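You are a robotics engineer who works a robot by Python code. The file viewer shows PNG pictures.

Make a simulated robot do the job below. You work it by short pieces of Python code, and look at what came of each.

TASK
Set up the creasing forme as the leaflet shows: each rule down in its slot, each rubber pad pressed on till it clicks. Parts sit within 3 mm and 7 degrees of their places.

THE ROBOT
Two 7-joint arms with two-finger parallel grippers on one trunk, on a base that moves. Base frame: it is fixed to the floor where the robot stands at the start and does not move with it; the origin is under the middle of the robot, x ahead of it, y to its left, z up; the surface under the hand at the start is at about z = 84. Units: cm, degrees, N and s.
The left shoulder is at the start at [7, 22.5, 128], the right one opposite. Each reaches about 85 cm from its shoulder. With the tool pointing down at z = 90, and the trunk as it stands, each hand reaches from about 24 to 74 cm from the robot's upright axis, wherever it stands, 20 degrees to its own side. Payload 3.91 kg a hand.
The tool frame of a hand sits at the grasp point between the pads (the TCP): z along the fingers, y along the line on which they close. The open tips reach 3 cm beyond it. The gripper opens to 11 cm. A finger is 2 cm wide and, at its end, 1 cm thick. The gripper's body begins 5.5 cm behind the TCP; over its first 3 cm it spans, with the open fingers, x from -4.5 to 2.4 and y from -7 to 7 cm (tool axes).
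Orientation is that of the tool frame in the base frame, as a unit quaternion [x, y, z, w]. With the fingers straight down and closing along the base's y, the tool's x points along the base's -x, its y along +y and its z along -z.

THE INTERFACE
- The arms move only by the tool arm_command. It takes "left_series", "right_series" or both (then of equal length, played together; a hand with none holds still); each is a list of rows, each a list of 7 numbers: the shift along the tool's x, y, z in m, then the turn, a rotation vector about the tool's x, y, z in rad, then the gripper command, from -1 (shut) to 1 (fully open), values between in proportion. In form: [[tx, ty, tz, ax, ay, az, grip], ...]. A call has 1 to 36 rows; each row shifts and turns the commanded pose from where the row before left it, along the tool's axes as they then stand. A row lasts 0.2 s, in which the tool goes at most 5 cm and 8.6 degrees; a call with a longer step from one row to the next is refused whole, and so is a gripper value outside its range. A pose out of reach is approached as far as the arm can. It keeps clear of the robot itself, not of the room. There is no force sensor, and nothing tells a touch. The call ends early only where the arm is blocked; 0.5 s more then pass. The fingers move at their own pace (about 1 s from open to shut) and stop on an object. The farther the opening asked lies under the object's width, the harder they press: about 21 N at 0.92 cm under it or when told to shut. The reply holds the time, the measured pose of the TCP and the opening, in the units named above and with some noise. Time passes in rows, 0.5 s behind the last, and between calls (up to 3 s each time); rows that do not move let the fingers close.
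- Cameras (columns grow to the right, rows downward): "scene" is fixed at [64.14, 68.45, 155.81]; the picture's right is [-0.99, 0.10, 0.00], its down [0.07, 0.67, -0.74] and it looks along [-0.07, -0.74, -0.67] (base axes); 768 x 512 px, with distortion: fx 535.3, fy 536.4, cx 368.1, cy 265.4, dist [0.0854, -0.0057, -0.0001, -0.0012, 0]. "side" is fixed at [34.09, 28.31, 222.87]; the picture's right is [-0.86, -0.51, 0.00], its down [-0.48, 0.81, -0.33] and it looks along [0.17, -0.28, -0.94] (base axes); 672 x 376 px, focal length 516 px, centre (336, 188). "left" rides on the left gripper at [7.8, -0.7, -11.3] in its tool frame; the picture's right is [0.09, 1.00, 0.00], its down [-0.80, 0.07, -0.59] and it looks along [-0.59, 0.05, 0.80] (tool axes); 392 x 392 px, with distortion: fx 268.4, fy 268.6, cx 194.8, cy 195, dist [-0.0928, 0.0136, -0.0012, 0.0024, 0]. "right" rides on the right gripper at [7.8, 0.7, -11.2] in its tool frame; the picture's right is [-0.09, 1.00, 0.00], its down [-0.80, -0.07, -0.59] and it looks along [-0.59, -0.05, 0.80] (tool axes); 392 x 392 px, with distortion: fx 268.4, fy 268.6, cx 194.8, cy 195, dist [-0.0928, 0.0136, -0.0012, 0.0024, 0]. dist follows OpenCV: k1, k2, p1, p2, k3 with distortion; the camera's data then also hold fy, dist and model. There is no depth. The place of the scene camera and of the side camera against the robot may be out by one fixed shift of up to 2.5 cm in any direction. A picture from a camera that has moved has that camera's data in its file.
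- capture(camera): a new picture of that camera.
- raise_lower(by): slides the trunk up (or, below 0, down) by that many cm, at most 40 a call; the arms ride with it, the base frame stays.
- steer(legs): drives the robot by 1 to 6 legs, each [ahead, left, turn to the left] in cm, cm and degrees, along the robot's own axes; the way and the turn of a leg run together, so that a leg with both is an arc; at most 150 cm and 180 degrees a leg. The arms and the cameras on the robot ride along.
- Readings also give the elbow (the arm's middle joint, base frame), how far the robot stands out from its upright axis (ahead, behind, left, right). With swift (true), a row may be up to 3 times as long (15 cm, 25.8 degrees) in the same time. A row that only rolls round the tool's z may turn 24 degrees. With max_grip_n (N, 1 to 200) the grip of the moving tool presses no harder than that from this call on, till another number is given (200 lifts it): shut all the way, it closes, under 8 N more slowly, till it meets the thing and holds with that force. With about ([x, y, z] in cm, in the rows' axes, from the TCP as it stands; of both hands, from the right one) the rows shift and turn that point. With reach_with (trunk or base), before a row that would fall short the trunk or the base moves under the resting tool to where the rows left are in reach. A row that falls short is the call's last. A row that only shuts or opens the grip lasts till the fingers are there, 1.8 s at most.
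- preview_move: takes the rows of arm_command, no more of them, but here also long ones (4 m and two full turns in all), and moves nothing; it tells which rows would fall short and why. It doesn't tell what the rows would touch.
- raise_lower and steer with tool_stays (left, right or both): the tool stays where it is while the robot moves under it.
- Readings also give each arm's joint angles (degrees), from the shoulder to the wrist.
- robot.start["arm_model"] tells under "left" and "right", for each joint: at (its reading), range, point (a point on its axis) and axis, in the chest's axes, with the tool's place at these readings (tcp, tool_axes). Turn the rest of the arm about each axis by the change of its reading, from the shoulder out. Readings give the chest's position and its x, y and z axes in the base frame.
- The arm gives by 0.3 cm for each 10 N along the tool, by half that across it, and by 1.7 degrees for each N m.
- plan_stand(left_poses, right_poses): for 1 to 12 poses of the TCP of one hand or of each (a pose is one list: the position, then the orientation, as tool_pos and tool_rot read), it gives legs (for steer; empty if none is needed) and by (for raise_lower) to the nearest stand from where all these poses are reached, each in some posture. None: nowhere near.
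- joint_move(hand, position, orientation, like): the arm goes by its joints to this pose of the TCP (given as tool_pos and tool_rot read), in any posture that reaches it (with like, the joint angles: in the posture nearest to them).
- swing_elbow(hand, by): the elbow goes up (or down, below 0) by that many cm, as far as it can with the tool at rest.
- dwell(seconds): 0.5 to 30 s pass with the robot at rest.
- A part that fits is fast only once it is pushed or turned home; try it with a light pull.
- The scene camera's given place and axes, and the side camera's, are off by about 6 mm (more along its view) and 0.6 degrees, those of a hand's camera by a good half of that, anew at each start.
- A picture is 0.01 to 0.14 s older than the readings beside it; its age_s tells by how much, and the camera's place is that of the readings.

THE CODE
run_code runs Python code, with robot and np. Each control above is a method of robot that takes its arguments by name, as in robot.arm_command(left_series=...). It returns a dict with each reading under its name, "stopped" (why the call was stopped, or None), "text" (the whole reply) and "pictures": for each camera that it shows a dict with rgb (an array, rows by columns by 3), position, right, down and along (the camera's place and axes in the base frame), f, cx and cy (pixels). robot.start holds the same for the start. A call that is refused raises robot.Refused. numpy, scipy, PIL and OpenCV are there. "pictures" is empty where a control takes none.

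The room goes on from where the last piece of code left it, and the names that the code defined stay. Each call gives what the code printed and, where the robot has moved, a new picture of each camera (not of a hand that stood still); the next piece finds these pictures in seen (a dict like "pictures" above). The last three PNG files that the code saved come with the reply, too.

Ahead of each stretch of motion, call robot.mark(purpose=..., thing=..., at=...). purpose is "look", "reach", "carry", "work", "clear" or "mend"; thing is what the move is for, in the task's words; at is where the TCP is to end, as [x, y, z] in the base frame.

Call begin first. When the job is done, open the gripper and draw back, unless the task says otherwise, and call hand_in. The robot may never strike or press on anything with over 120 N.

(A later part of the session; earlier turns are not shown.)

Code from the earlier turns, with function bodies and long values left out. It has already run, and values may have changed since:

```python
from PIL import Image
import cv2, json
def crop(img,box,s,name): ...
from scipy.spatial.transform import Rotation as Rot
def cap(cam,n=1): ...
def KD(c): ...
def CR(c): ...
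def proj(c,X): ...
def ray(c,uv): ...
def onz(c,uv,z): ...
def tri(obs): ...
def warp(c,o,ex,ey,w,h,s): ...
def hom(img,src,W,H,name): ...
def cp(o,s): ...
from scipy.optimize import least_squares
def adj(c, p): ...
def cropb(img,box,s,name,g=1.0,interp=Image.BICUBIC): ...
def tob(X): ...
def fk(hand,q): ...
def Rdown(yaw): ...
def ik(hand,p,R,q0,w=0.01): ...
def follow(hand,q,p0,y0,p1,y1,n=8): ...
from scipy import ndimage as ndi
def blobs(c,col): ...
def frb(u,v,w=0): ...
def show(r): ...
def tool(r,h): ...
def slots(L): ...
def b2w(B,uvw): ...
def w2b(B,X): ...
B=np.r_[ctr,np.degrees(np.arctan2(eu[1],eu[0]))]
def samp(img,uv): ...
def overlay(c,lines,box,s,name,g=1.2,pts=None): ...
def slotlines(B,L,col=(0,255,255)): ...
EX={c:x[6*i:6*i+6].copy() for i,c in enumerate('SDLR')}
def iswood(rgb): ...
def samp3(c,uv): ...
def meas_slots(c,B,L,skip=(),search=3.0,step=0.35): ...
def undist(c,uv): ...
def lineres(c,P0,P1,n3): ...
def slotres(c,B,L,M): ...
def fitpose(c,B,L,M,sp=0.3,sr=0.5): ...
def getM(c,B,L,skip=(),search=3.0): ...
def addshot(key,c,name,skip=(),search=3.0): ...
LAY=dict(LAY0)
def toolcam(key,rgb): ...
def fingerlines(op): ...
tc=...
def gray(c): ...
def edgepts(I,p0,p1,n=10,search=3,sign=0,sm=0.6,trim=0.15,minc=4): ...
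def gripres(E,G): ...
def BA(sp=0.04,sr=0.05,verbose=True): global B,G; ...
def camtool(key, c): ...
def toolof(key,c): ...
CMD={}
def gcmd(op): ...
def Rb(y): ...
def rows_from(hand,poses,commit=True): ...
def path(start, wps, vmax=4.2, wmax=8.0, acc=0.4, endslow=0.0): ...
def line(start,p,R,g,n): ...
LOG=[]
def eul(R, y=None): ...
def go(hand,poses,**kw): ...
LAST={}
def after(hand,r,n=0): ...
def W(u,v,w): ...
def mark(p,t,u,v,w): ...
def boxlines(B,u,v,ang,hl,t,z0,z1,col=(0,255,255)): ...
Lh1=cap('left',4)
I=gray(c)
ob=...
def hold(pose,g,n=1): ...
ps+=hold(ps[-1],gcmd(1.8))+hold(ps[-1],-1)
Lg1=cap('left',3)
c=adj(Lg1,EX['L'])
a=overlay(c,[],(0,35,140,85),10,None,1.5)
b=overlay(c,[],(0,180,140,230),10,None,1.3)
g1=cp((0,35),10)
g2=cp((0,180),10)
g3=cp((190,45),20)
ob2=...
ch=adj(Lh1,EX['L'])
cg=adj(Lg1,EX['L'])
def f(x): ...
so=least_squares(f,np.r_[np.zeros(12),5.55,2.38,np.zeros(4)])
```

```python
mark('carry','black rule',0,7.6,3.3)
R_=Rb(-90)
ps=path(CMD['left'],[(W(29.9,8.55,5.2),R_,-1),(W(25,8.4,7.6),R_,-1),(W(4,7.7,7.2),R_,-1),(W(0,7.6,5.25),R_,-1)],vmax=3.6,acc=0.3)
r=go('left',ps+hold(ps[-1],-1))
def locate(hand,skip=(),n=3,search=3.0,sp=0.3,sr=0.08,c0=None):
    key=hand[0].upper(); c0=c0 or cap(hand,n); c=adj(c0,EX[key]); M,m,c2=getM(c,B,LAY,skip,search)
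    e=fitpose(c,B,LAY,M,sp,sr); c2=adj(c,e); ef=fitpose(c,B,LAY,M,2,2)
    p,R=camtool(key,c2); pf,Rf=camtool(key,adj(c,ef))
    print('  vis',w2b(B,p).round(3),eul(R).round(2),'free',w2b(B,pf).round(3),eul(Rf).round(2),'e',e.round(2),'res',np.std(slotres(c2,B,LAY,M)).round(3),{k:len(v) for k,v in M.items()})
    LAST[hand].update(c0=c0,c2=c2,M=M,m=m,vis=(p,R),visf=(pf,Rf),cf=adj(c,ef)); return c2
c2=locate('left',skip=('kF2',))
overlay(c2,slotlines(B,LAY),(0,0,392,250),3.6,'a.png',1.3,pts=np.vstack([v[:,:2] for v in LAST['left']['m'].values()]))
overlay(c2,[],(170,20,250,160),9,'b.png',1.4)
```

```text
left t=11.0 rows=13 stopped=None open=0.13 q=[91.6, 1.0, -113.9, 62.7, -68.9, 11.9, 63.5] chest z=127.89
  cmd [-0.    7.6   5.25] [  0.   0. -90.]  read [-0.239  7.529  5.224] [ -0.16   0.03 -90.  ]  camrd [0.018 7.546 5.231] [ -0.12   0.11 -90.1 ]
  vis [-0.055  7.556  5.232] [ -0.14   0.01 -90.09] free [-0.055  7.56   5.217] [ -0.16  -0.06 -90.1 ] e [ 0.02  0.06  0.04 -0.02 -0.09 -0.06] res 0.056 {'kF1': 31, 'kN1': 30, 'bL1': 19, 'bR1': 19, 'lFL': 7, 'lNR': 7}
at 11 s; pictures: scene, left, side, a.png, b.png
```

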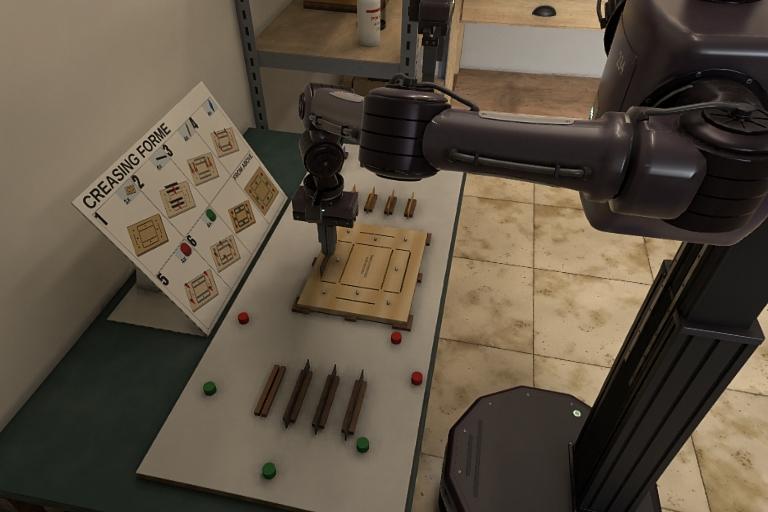

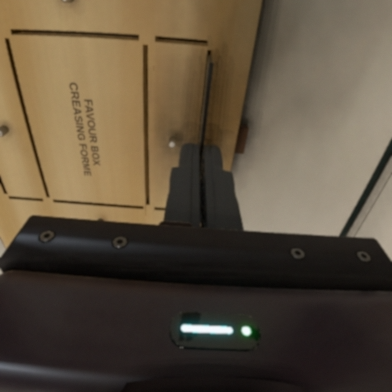

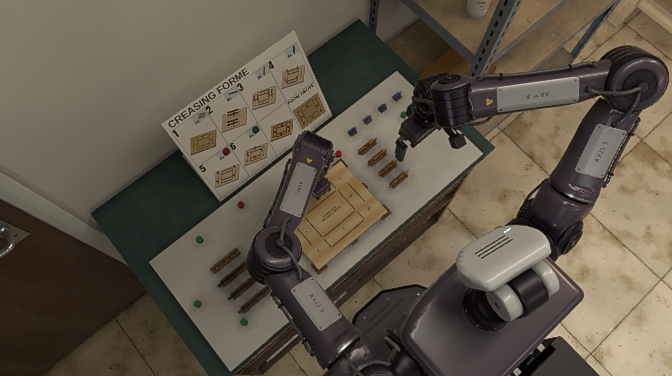

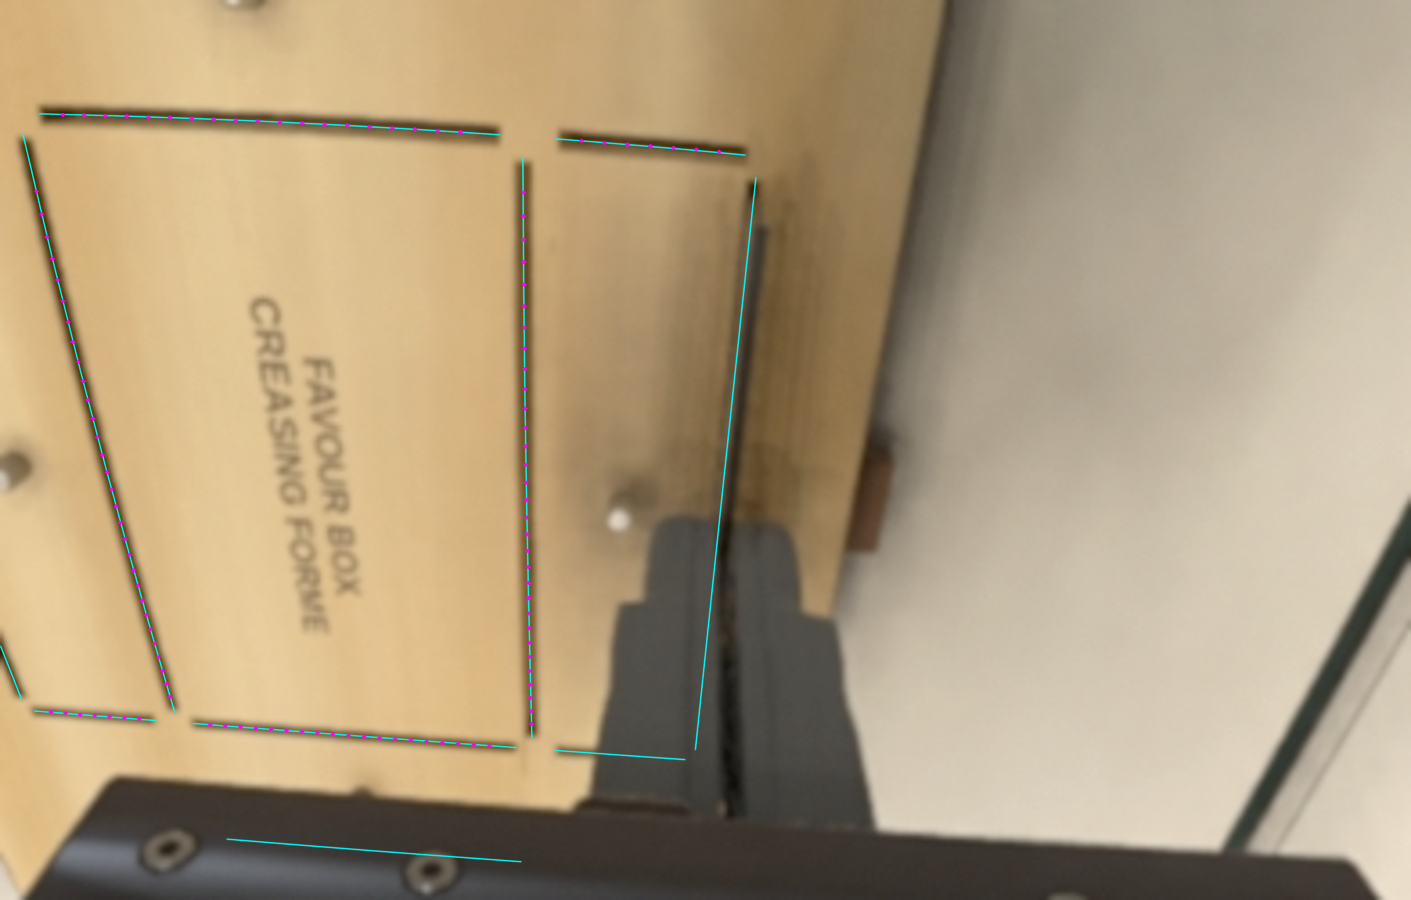

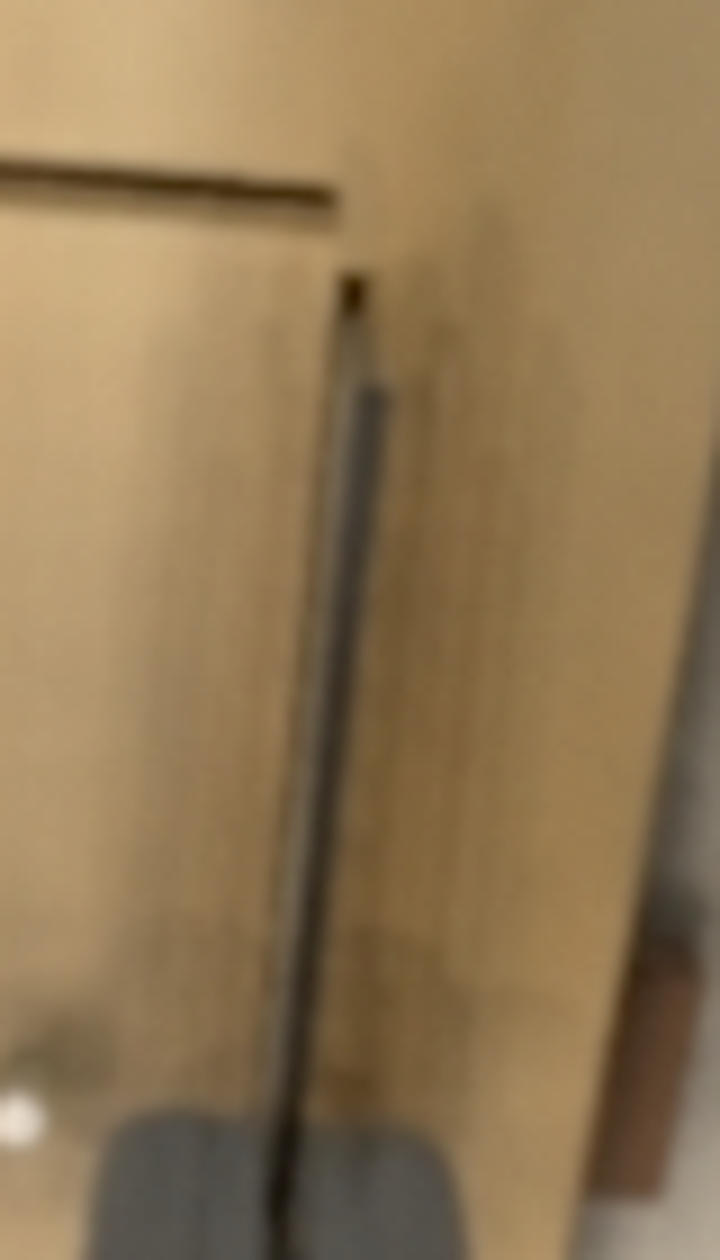

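```python
import matplotlib; matplotlib.use('Agg'); import matplotlib.pyplot as plt
def samp_c(img,uv): return ndi.map_coordinates(img,[uv[...,1],uv[...,0]],order=3,mode='nearest')
def prof_tool(key,c0,x0,x1,z,ys,ch=None):
    tc=toolcam(key,c0['rgb']); I=c0['f32'].mean(2) if ch is None else c0['f32']@np.array(ch,float)
    return np.mean([samp_c(I,proj(tc,np.c_[np.full(len(ys),x),ys,np.full(len(ys),z)])) for x in np.linspace(x0,x1,9)],0)
c0=LAST['left']['c0']; ys=np.linspace(-.5,.5,101)
fig,ax=plt.subplots(2,2,figsize=(14,10))
for x0 in(4.7,3.8,2.9,2.0): ax[0,0].plot(ys,prof_tool('L',c0,x0,x0+.6,2.45,ys),label=str(x0))
ax[0,0].legend(); ax[0,0].set_title('tool y at z=2.45')
for x0 in(4.7,3.8,2.9,2.0): ax[0,1].plot(ys,prof_tool('L',Lg1,x0,x0+.6,2.45,ys),label=str(x0))
I=c0['f32'].mean(2)
for n in('kF1','kN1','bL1','lFL','bR1'):
    m,d,h=slots(LAY)[n]; nr=np.array([-d[1],d[0]])
    pr=np.mean([samp_c(I,proj(c2,b2w(B,m+d*t+ys[:,None]*nr))) for t in np.linspace(0,h-.4,20)],0); ax[1,0].plot(ys,pr,label=n)
ax[1,0].legend()
xs=np.linspace(5,6.2,121); tc=toolcam('L',c0['rgb'])
ax[1,1].plot(xs,samp_c(I,proj(tc,np.c_[xs,0*xs+0.02,0*xs+2.45])),label='top'); ax[1,1].plot(xs,samp_c(I,proj(tc,np.c_[xs,0*xs,0*xs+4.79])),label='bot')
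ax[1,1].plot(xs,samp_c(I,proj(c2,b2w(B,np.c_[xs,0*xs+4]))),label='slot end kF1'); ax[1,1].plot(xs,samp_c(I,proj(c2,b2w(B,np.c_[-xs,0*xs+4]))),label='slot -end kF1');ax[1,1].legend()
for a in ax.ravel(): a.grid()
plt.tight_layout(); plt.savefig('a.png',dpi=90); plt.close()
```

```text
Traceback (most recent call last):
  File "code28", line 2, in <module>
    import matplotlib; matplotlib.use('Agg'); import matplotlib.pyplot as plt
    ^^^^^^^^^^^^^^^^^
ModuleNotFoundError: No module named 'matplotlib'
at 11 s; pictures: none, as the robot has not moved
```

```python
def plot(curves,title='',size=(700,480),step=0.1):
    im=np.full((size[1],size[0],3),255,np.uint8); x0=min(c[0].min() for c in curves);x1=max(c[0].max() for c in curves);y0=min(c[1].min() for c in curves);y1=max(c[1].max() for c in curves)
    fx=lambda x:30+(x-x0)/(x1-x0)*(size[0]-50); fy=lambda y:size[1]-30-(y-y0)/(y1-y0+1e-9)*(size[1]-60)
    for t in np.arange(np.ceil(x0/step-1e-6)*step,x1+1e-6,step):
        cv2.line(im,(int(round(fx(t))),25),(int(round(fx(t))),size[1]-25),(200,200,200),1); cv2.putText(im,f'{t:.1f}',(int(fx(t))-14,size[1]-8),0,0.42,(0,0,0),1,cv2.LINE_AA)
    cols=[(220,0,0),(0,150,0),(0,0,220),(200,130,0),(150,0,150),(0,150,150),(0,0,0)]
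    for i,c in enumerate(curves):
        cv2.polylines(im,[np.round(np.c_[fx(c[0]),fy(c[1])]*16).astype(np.int32)],False,cols[i%7],1,cv2.LINE_AA,4); cv2.putText(im,str(c[2]),(35,size[1]-40-16*i),0,0.5,cols[i%7],1,cv2.LINE_AA)
    cv2.putText(im,f'{title} [{y0:.0f},{y1:.0f}]',(30,17),0,0.5,(0,0,0),1,cv2.LINE_AA); return im
def samp_c(img,uv): return ndi.map_coordinates(img,[uv[...,1],uv[...,0]],order=3,mode='nearest')
def prof_tool(key,c0,x0,x1,z,ys,ch=None):
    tc=toolcam(key,c0['rgb']); I=c0['f32'].mean(2) if ch is None else c0['f32']@np.array(ch,float)
    return np.mean([samp_c(I,proj(tc,np.c_[np.full(len(ys),x),ys,np.full(len(ys),z)])) for x in np.linspace(x0,x1,9)],0)
c0=LAST['left']['c0']; ys=np.linspace(-.5,.5,101); I=c0['f32'].mean(2)
p1=plot([(ys,prof_tool('L',c0,x0,x0+.6,2.45,ys),x0) for x0 in(4.7,3.8,2.9,2.0)],'tool y, z=2.45')
p2=plot([(ys,prof_tool('L',Lg1,x0,x0+.6,2.45,ys),x0) for x0 in(4.7,3.8,2.9,2.0)],'in holder')
cs=[]
for n in('kF1','kN1','bL1','lFL','bR1'):
    m,d,h=slots(LAY)[n]; nr=np.array([-d[1],d[0]])
    cs.append((ys,np.mean([samp_c(I,proj(c2,b2w(B,m+d*t+ys[:,None]*nr))) for t in np.linspace(0,h-.4,20)],0),n))
p3=plot(cs,'slots')
xs=np.linspace(5,6.2,121); tc=toolcam('L',c0['rgb'])
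p4=plot([(xs,samp_c(I,proj(tc,np.c_[xs,0*xs+0.02,0*xs+2.45])),'top'),(xs,samp_c(I,proj(tc,np.c_[xs,0*xs,0*xs+4.79])),'bot'),(xs,samp_c(I,proj(c2,b2w(B,np.c_[xs,0*xs+4]))),'slot end'),(xs,samp_c(I,proj(c2,b2w(B,np.c_[-xs,0*xs+4]))),'slot -end')])
Image.fromarray(np.vstack([np.hstack([p1,p2]),np.hstack([p3,p4])])).save('a.png')
```

```text
at 11 s; pictures: a.png
```

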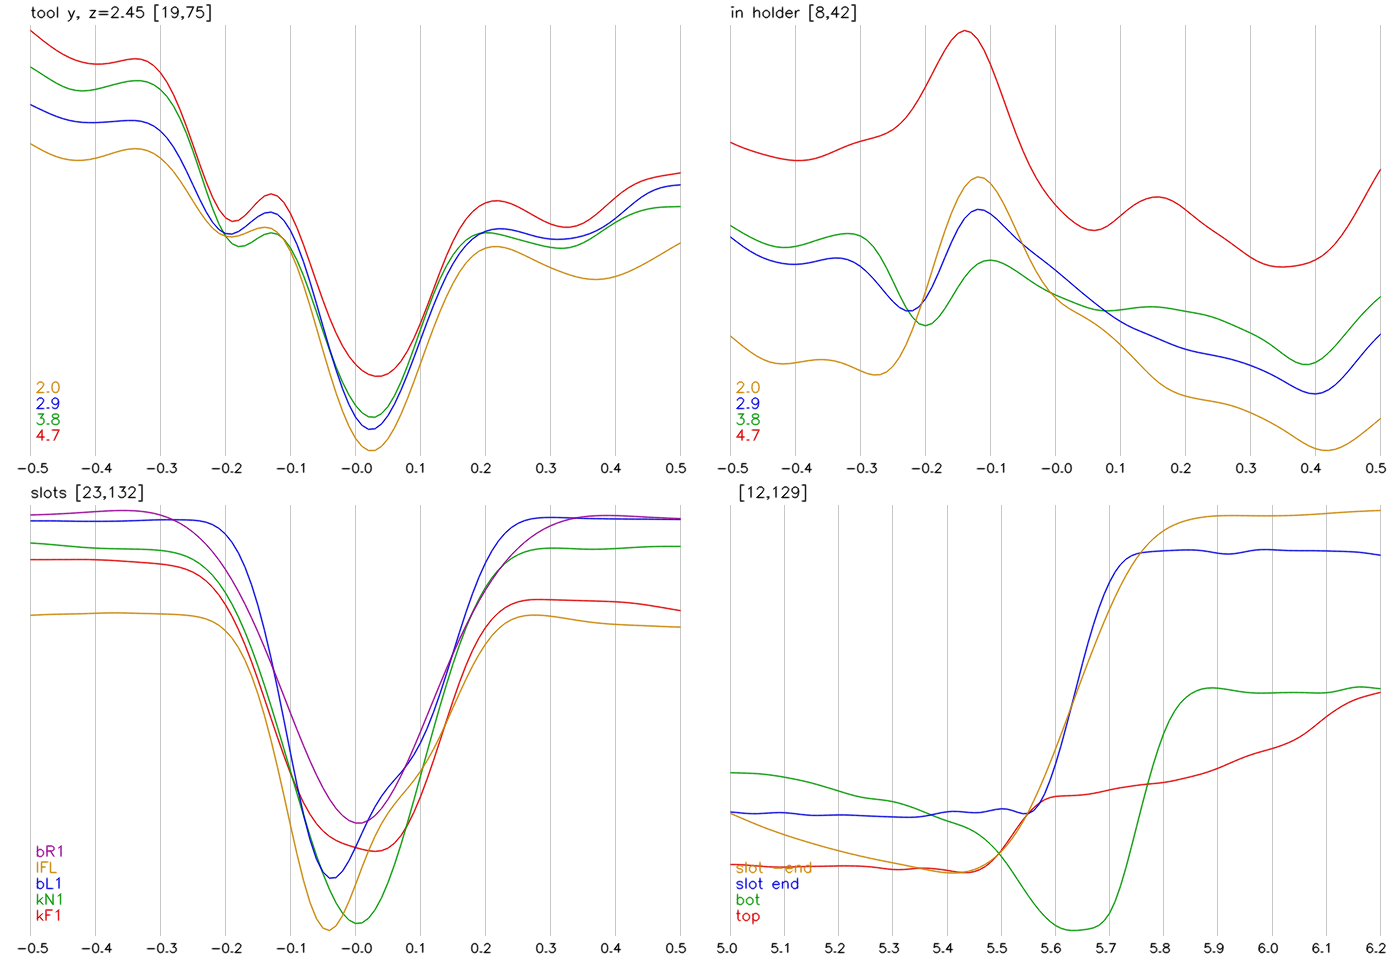

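```python
def dW(du,dv,dw): return b2w(np.r_[0,0,0,B[3]],[du,dv,dw])[0]
def nudge(hand,du,dv,dw,n=2,dyaw=0,g=None,start=None,tu=0,tv=0):
    s=start or CMD[hand]; e=b2w(np.r_[0,0,0,B[3]],np.eye(3))
    rv=np.radians(dyaw)*np.array([0,0,1.])+np.radians(tu)*np.cross([0,0,-1.],e[0])+np.radians(tv)*np.cross([0,0,-1.],e[1])
    return line(s,s[0]+dW(du,dv,dw),Rot.from_rotvec(rv).as_matrix()@s[1],s[2] if g is None else g,n)
r=go('left',nudge('left',0.135,0.02,-0.30,2,dyaw=0.08))
c2=locate('left',skip=('kF2',))
def heldplot(hand,hl,ztop,ch=None,name='a.png',H=2.36):
    key=hand[0].upper(); c0=LAST[hand]['c0']; c2=LAST[hand]['c2']; ys=np.linspace(-.5,.5,101); I=c0['f32'].mean(2) if ch is None else c0['f32']@np.array(ch,float); tc=toolcam(key,c0['rgb'])
    p1=plot([(ys,prof_tool(key,c0,x0-.5,x0,ztop,ys,ch),round(x0,1)) for x0 in np.linspace(hl-.25,min(2.5,hl-.25),3)],'tool y')
    xs=np.linspace(hl-.6,hl+.6,121); zb=w2b(B,LAST[hand]['vis'][0])[2]
    p2=plot([(xs,samp_c(I,proj(tc,np.c_[xs,0*xs+0.02,0*xs+ztop])),'top'),(xs,samp_c(I,proj(tc,np.c_[xs,0*xs,0*xs+ztop+H])),'bot'),(xs,samp_c(I,proj(tc,np.c_[xs,0*xs,0*xs+zb])),'board')])
    q=proj(tc,[hl,0,ztop+1])[0].astype(int)
    z=overlay(c2,[],(q[0]-35,q[1]-22,q[0]+35,q[1]+22),20,None,1.4)
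    Image.fromarray(np.vstack([np.hstack([p1,p2]),z])).save(name)
heldplot('left',5.6,2.45)
```

```text
left t=11.8 rows=2 stopped=None open=0.13 q=[91.4, 1.4, -114.0, 63.1, -68.8, 11.7, 63.5] chest z=127.89
  cmd [0.135 7.62  4.95 ] [  0.     0.   -89.92]  read [0.08  7.442 5.094] [ -0.16   0.03 -90.  ]  camrd [0.274 7.612 5.057] [ -0.08   0.16 -90.  ]
  vis [0.303 7.557 5.109] [ -0.1    0.15 -90.08] free [0.303 7.558 5.105] [ -0.11   0.14 -90.09] e [-0.04 -0.   -0.06 -0.02 -0.06  0.06] res 0.042 {'kF1': 25, 'kN1': 30, 'bL1': 19, 'bR1': 19, 'lFL': 6, 'lNR': 7}
at 12 s; pictures: scene, side, a.png
```

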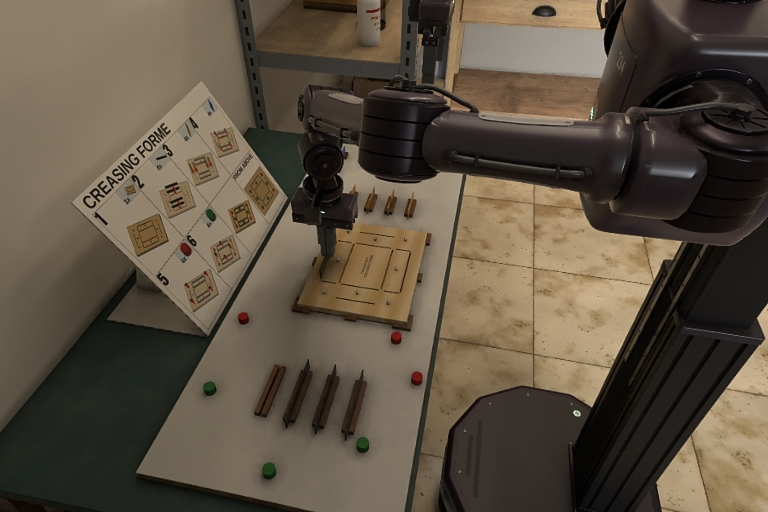

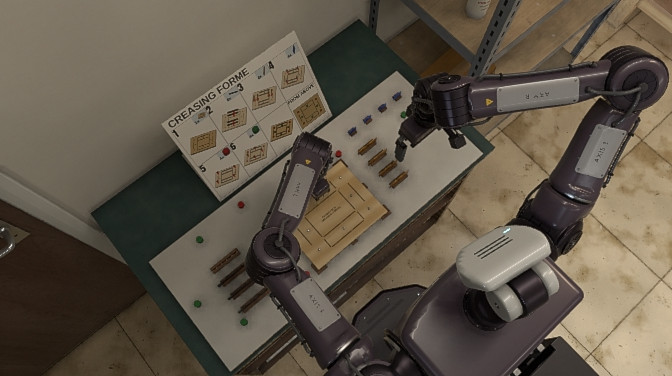

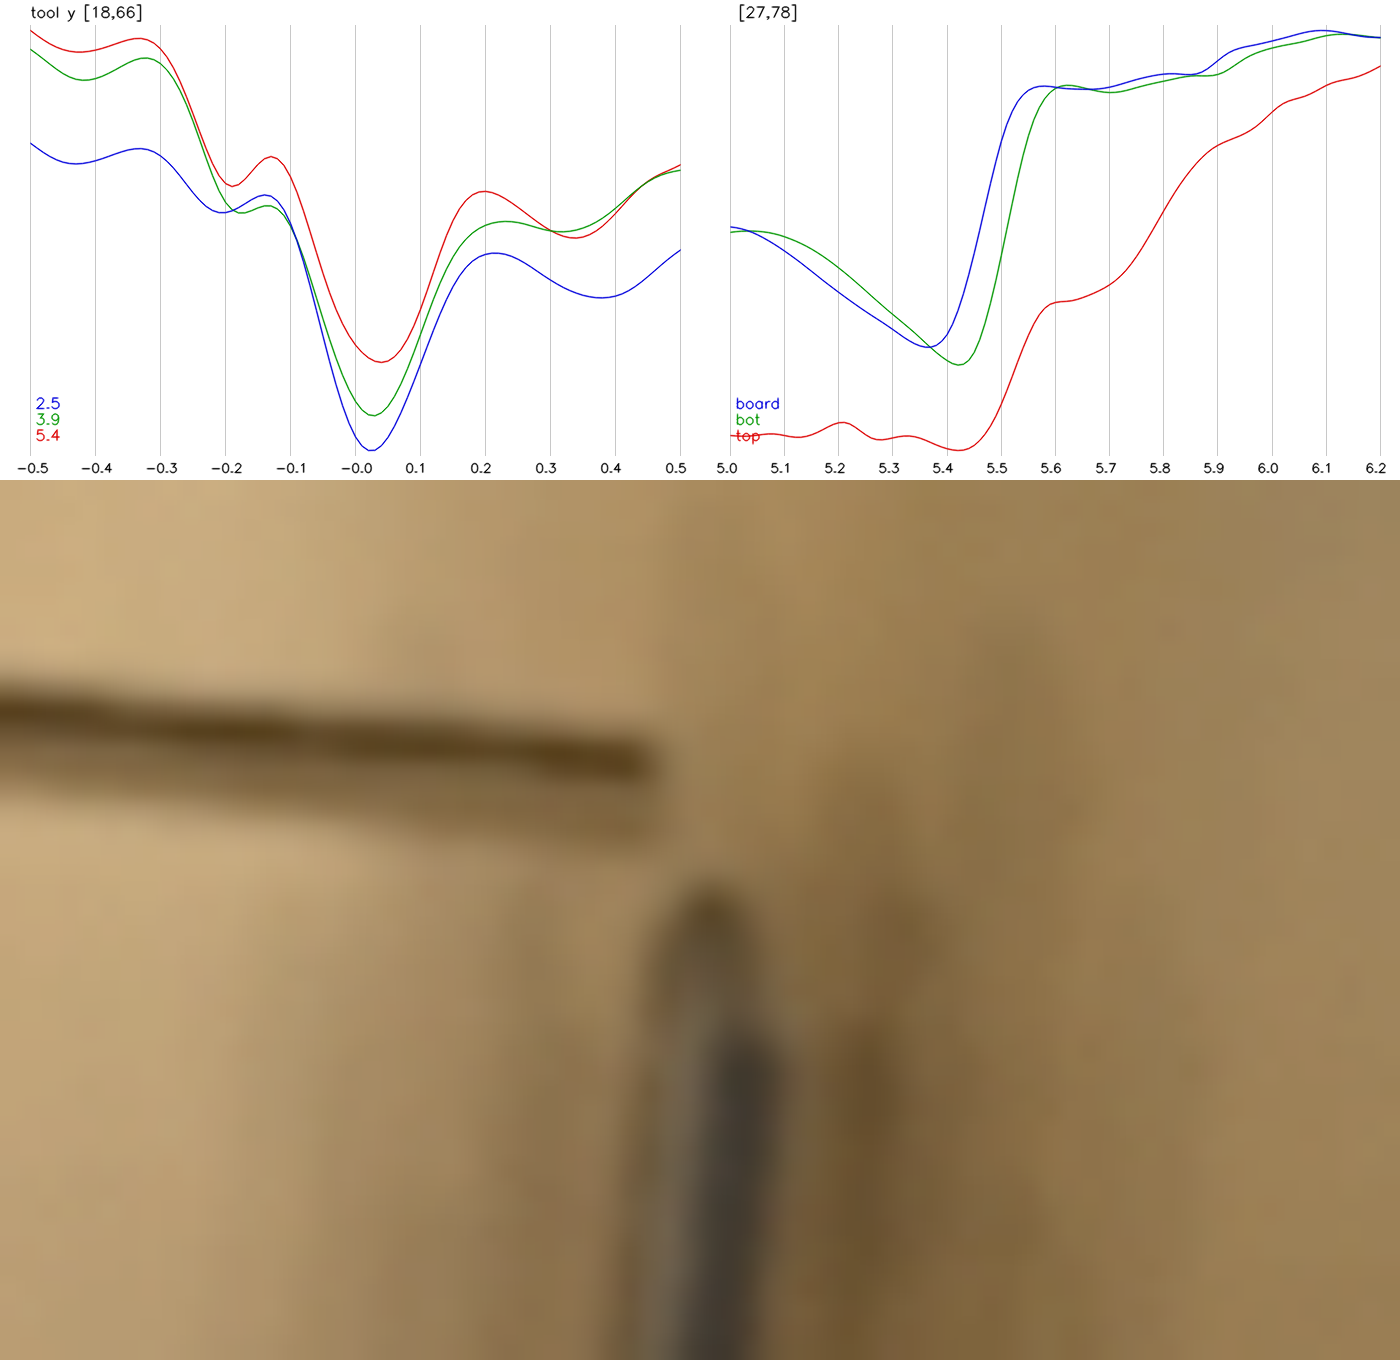

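```python
c2=locate('left',skip=('kF2',))
print(LAST['left']['c0']['position'],LAST['left']['c']['position'],LAST['left']['c0']['age_s'],LAST['left']['c']['age_s'])
print(LAST['left']['r']['text'])
for h,l in LOG:
    r=l['r']; q=r['left_joint angles']; Rc=np.array(r['chest axes']).T; p,R,_=fk('left',q); print(w2b(B,np.array(r['chest position'])+Rc@p).round(2), w2b(B,l['cmd'][0]).round(2), r['chest position'], r['robot x, y, heading'],r['chest axes'][0], r['left_elbow'])
```

```text
vis [0.303 7.556 5.108] [ -0.1    0.15 -90.09] free [0.302 7.557 5.104] [ -0.12   0.13 -90.09] e [-0.04 -0.   -0.06 -0.02 -0.06  0.06] res 0.044 {'kF1': 26, 'kN1': 30, 'bL1': 19, 'bR1': 19, 'lFL': 6, 'lNR': 7}
[ 67.94  -2.23 102.99] [ 67.94  -2.23 102.99] 0.126 0.126
time_s: 11.8
left_tool_pos: [65.95, -9.98, 91.79]
left_tool_rot: [0.812, 0.583, -0.001, 0.001]
left_opening: 0.13
left_joint angles: [91.4, 1.4, -114.0, 63.1, -68.8, 11.7, 63.5]
left_elbow: [56.17, 15.77, 128.1]
right_tool_pos: [45.02, -24.99, 119.55]
right_tool_rot: [0.161, 0.987, 0.0, -0.001]
right_opening: 10.99
right_joint angles: [-19.7, 140.0, 43.0, 122.6, -69.6, 44.0, 158.8]
right_elbow: [16.99, -36.36, 149.57]
left joints allow a turn about the tool's z of: [260.0, -120.0]
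trunk travel left (down, up): [-77.5, 16.5]
robot x, y, heading: [14.76, 7.33, -18.4]
stands out: [60.0, 26.5, 29.1, 48.7]
chest position: [14.97, 7.19, 127.89]
chest axes: [[0.9479, -0.3186, -0.0042], [0.3186, 0.9479, 0.001], [0.0037, -0.0023, 1.0]]
[29.93  7.97  6.23] [30.    8.5   5.88] [14.92, 7.33, 128.01] [14.76, 7.33, -18.4] [0.9479, -0.3186, -0.004] [56.5, 36.06, 130.95]
[29.87  8.02  3.47] [29.9   8.57  3.15] [14.92, 7.33, 128.01] [14.76, 7.33, -18.4] [0.9479, -0.3186, -0.0041] [57.07, 35.49, 129.66]
[-0.1   7.24  5.44] [-0.    7.6   5.25] [14.96, 7.17, 127.89] [14.75, 7.33, -18.4] [0.9479, -0.3186, -0.0042] [56.32, 15.69, 127.93]
[0.19 7.12 5.18] [0.13 7.62 4.95] [14.97, 7.19, 127.89] [14.76, 7.33, -18.4] [0.9479, -0.3186, -0.0042] [56.17, 15.77, 128.1]
at 12 s; pictures: none, as the robot has not moved
```

```python
r=robot.dwell(seconds=1.0); after('left',r); c2=locate('left',skip=('kF2',))
```

```text
left t=12.8 rows=0 stopped=None open=0.13 q=[91.4, 1.4, -114.0, 63.1, -68.8, 11.7, 63.5] chest z=127.89
  cmd [0.135 7.62  4.95 ] [  0.     0.   -89.92]  read [0.048 7.442 5.104] [ -0.16   0.03 -90.16]  camrd [0.242 7.611 5.056] [ -0.08   0.17 -90.02]
  vis [0.275 7.544 5.073] [ -0.1    0.17 -90.1 ] free [0.275 7.544 5.07 ] [ -0.11   0.16 -90.11] e [-0.05 -0.03 -0.04 -0.02 -0.05  0.07] res 0.049 {'kF1': 26, 'kN1': 30, 'bL1': 19, 'bR1': 19, 'lFL': 7, 'lNR': 7}
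at 13 s; pictures: scene, side
```

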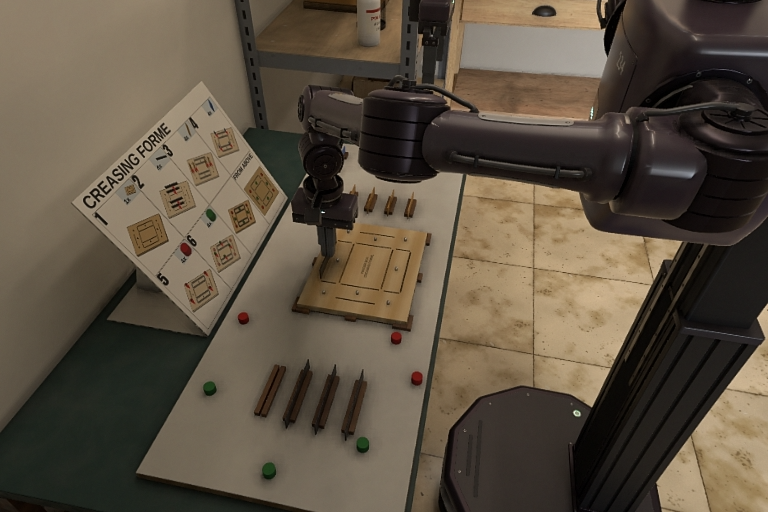

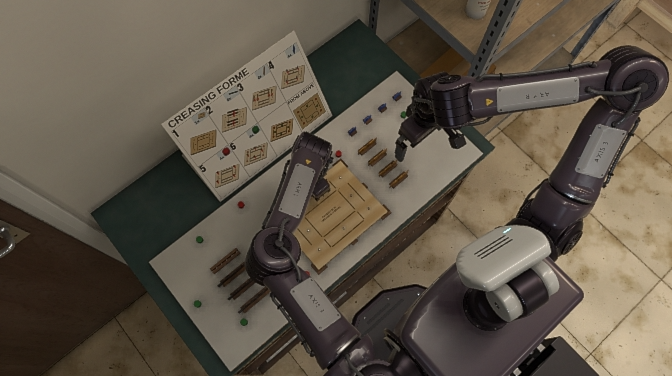

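```python
ps=nudge('left',-0.19,0.035,-0.10,2); r=go('left',ps+hold(ps[-1],-1))
c2=locate('left',skip=('kF2',)); print(r['left_elbow'])
```

```text
left t=13.5 rows=3 stopped=None open=0.13 q=[91.3, 0.9, -114.1, 62.5, -68.7, 11.8, 63.4] chest z=127.89
  cmd [-0.055  7.655  4.85 ] [  0.     0.   -89.92]  read [-0.139  7.421  4.924] [ -0.07   0.09 -90.16]  camrd [0.032 7.687 4.994] [ -0.07   0.09 -90.03]
  vis [0.097 7.585 4.971] [ -0.06   0.12 -90.14] free [0.096 7.585 4.972] [ -0.05   0.12 -90.15] e [-0.09 -0.07 -0.02  0.01 -0.04  0.11] res 0.052 {'kF1': 28, 'kN1': 28, 'bL1': 19, 'bR1': 19, 'lFL': 7, 'lNR': 7}
[56.29, 16.19, 127.85]
at 14 s; pictures: scene, side
```

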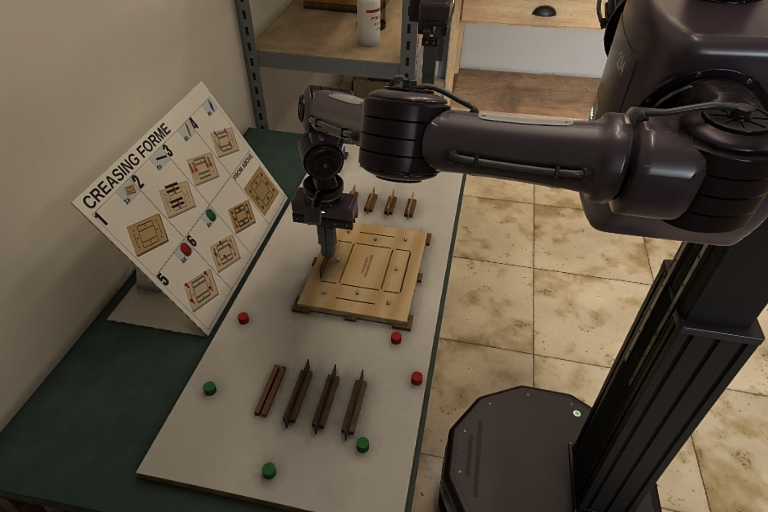

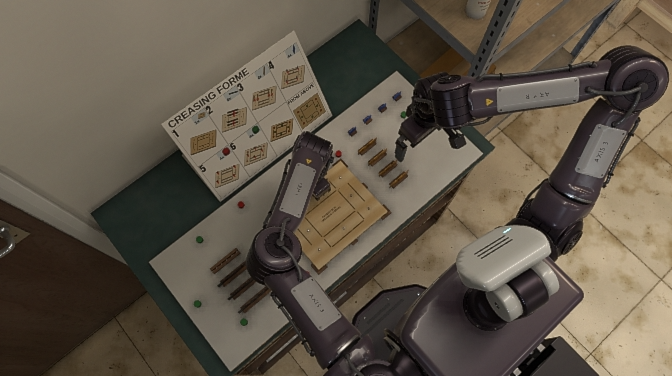

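```python
ps=nudge('left',-0.015,-0.015,-0.65,4,dyaw=0.06); r=go('left',ps+hold(ps[-1],-1))
c2=locate('left',skip=('kF2',)); heldplot('left',5.6,2.45)
```

```text
left t=14.6 rows=5 stopped=None open=0.13 q=[90.6, 0.5, -114.4, 61.5, -68.3, 11.7, 63.1] chest z=127.89
  cmd [-0.07  7.64  4.2 ] [  0.     0.   -89.86]  read [-0.211  7.614  4.294] [  0.     0.   -90.07]  camrd [-0.062  7.552  4.375] [  0.     0.13 -90.11]
  vis [0.029 7.626 4.407] [ -0.02   0.01 -90.09] free [0.029 7.63  4.391] [ -0.05  -0.06 -90.1 ] e [ 0.1  -0.05 -0.08 -0.02 -0.09 -0.09] res 0.068 {'kF1': 21, 'kN1': 25, 'bL1': 18, 'bR1': 19, 'lFL': 7, 'lNR': 6}
at 15 s; pictures: scene, left, side, a.png
```

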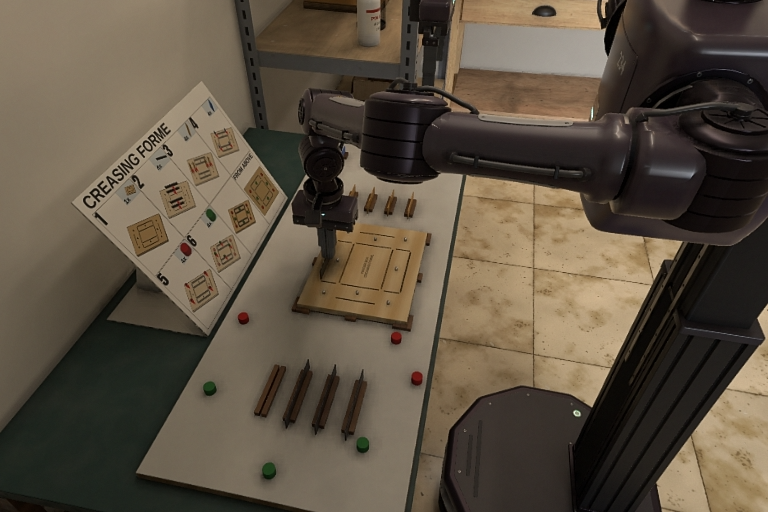

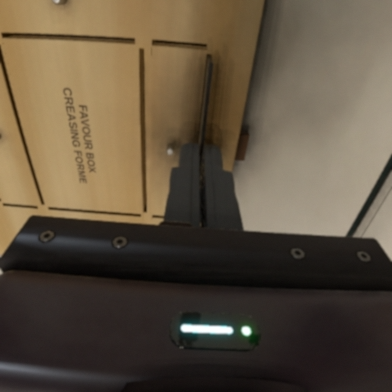

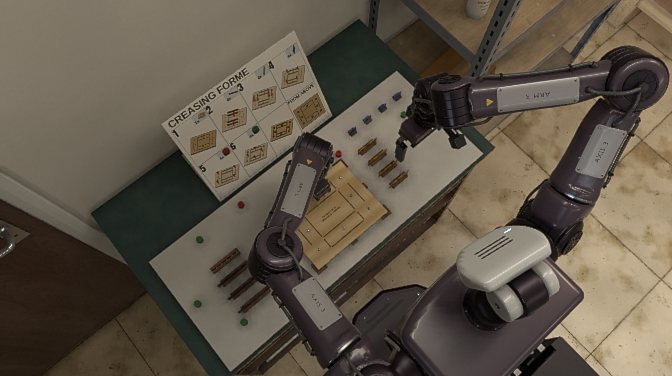

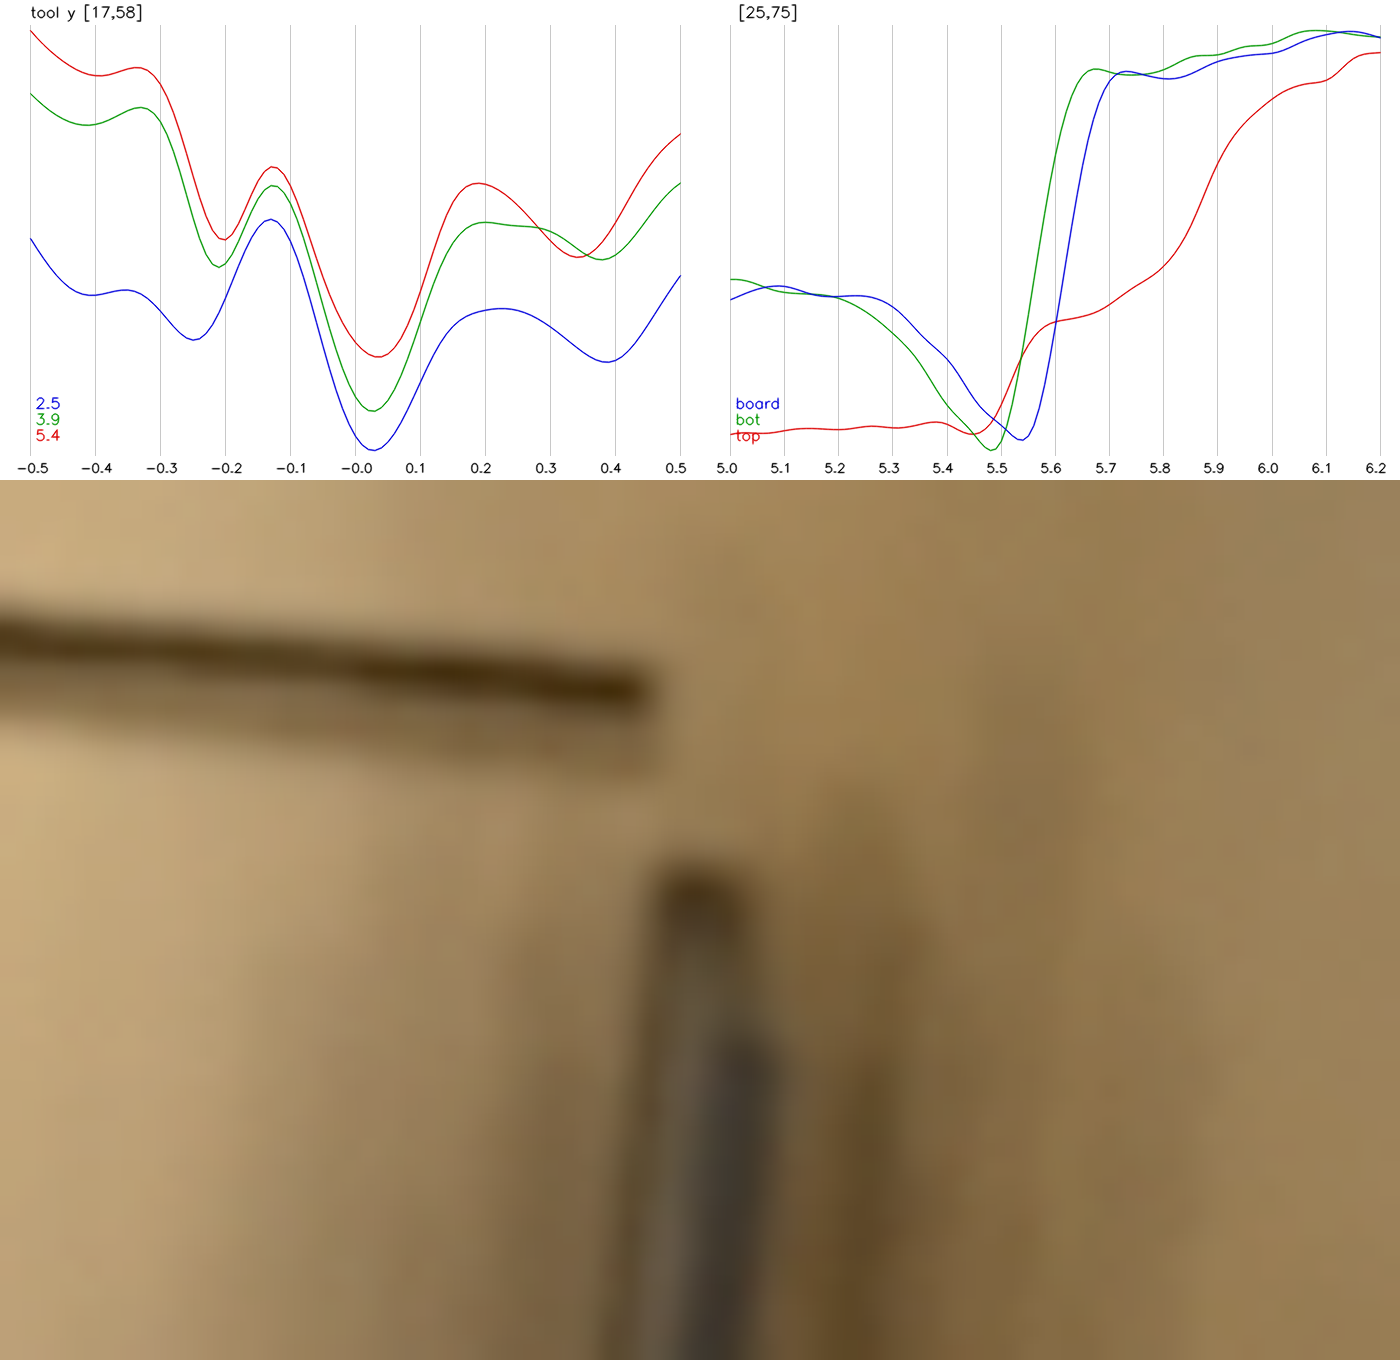

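```python
mark('work','black rule',0,7.6,3.4)
ps=nudge('left',0.02,-0.02,-1.12,4); r=go('left',ps+hold(ps[-1],-1))
c2=locate('left',skip=('kF2',)); heldplot('left',5.6,2.45)
```

```text
left t=15.7 rows=5 stopped=None open=0.13 q=[89.5, 0.3, -114.8, 60.7, -67.5, 11.2, 62.7] chest z=127.89
  cmd [-0.05  7.62  3.08] [  0.     0.   -89.86]  read [-0.147  7.614  3.534] [ -0.13   0.19 -90.16]  camrd [-0.096  7.598  3.568] [ -0.07   0.31 -90.07]
  vis [0.087 7.592 3.557] [ -0.12   0.36 -90.1 ] free [0.109 7.564 3.741] [ -0.18   1.13 -90.05] e [ 0.   -0.17 -0.1  -0.05  0.02  0.06] res 0.061 {'kF1': 16, 'kN1': 20, 'bL1': 17, 'lFL': 7, 'lNR': 4}
at 16 s; pictures: scene, left, side, a.png
```

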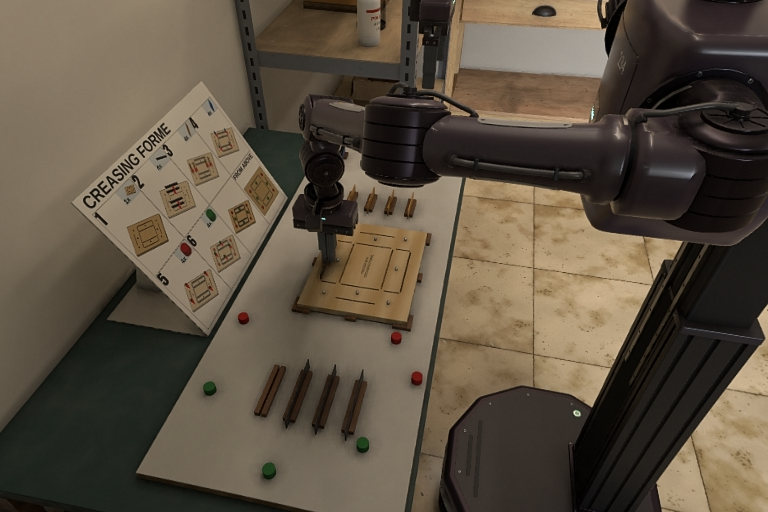

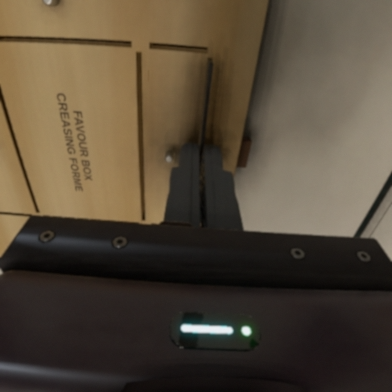

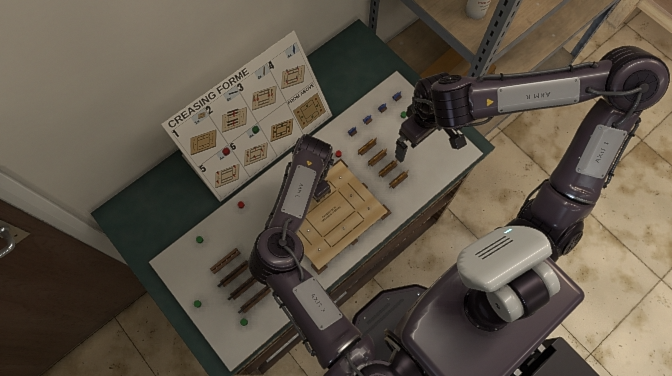

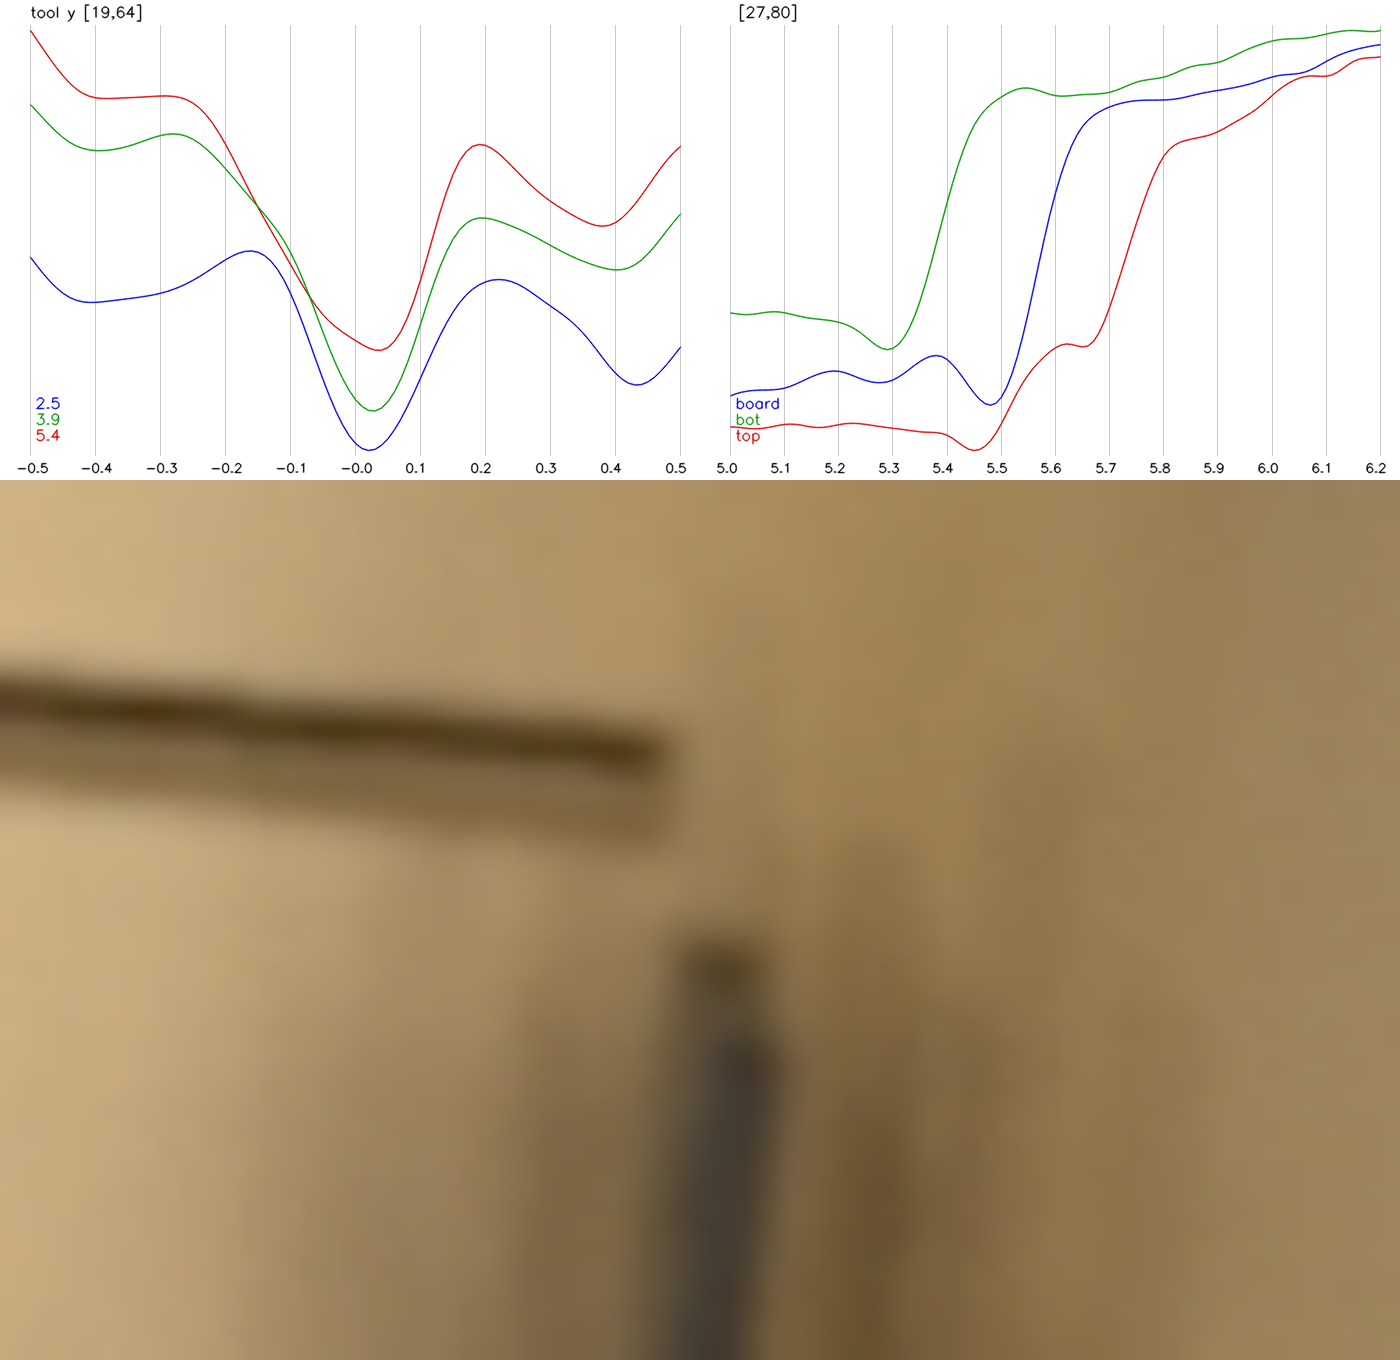

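```python
BIAS={'left':np.array([0.15,-0.08,0.14]),'right':np.zeros(3)}
def Wc(hand,u,v,w): return W(*(np.array([u,v,w])-BIAS[hand]))
def release(hand,op,up=0.3):
    a=nudge(hand,0,0,up,1,g=gcmd(op)); return a+hold(a[-1],gcmd(op),2)
def here(hand): return w2b(B,CMD[hand][0])+BIAS[hand]
def fetch_black(v):
    h='left'; u0,v0,w0=here(h); R_=Rb(-90+0.1)
    mark('clear','black rule',u0,v0,5.6)
    a=release(h,0.8); a+=line(a[-1],Wc(h,u0,v0,4.2),R_,gcmd(0.8),1)
    b=path(a[-1],[(Wc(h,u0+0.2,v0,5.4),R_,gcmd(0.8)),(Wc(h,u0+5,v0+(v-v0)*.17,7.2),R_,gcmd(1.5)),(Wc(h,26,v-(v-v0)*.1,7.0),R_,gcmd(1.5)),(Wc(h,30,v,5.0),R_,gcmd(1.5))],vmax=4,acc=0.45)
    b+=line(b[-1],Wc(h,30,v,3.8),R_,gcmd(1.5),2); b+=line(b[-1],Wc(h,30,v,3.16),R_,gcmd(1.5),2)
    go_quiet(h,a[:3])
    mark('reach','black rule',30,v,3.16)
    return go(h,a[3:]+b+hold(b[-1],gcmd(1.5))+hold(b[-1],-1))
def go_quiet(hand,poses,**kw):
    old=list(CMD[hand]); rows=rows_from(hand,poses)
    try: r=robot.arm_command(**{hand+'_series':rows},**kw)
    except Exception: CMD[hand]=old; raise
    print('  (t',r['time_s'],'open',r[hand+'_opening'],'stopped',r['stopped'],w2b(B,r[hand+'_tool_pos']).round(2),')')
    if r['stopped']: raise RuntimeError(r['text'])
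    return r
r=fetch_black(4.0)
c0=cap('left',2); c=adj(c0,EX['L'])
overlay(c,sum([boxlines(B,30,v,0,5.6,0.15,-1.5,0.86) for v in(-0.5,-5)],[]),(0,0,392,250),3.6,'a.png',1.4)
```

```text
(t 16.6 open 0.84 stopped None [-0.19  7.5   3.43] )
left t=21.4 rows=17 stopped=None open=0.11 q=[96.7, 46.4, -123.0, 87.3, -62.0, 5.8, 41.0] chest z=128.04
  cmd [29.85  4.08  3.02] [  0.    0.  -89.9]  read [29.859  3.865  3.114] [  0.07  -0.09 -89.91]  camrd [29.777  4.006  3.2  ] [  0.02  -0.02 -89.92]
at 21 s; pictures: scene, left, side, a.png
```

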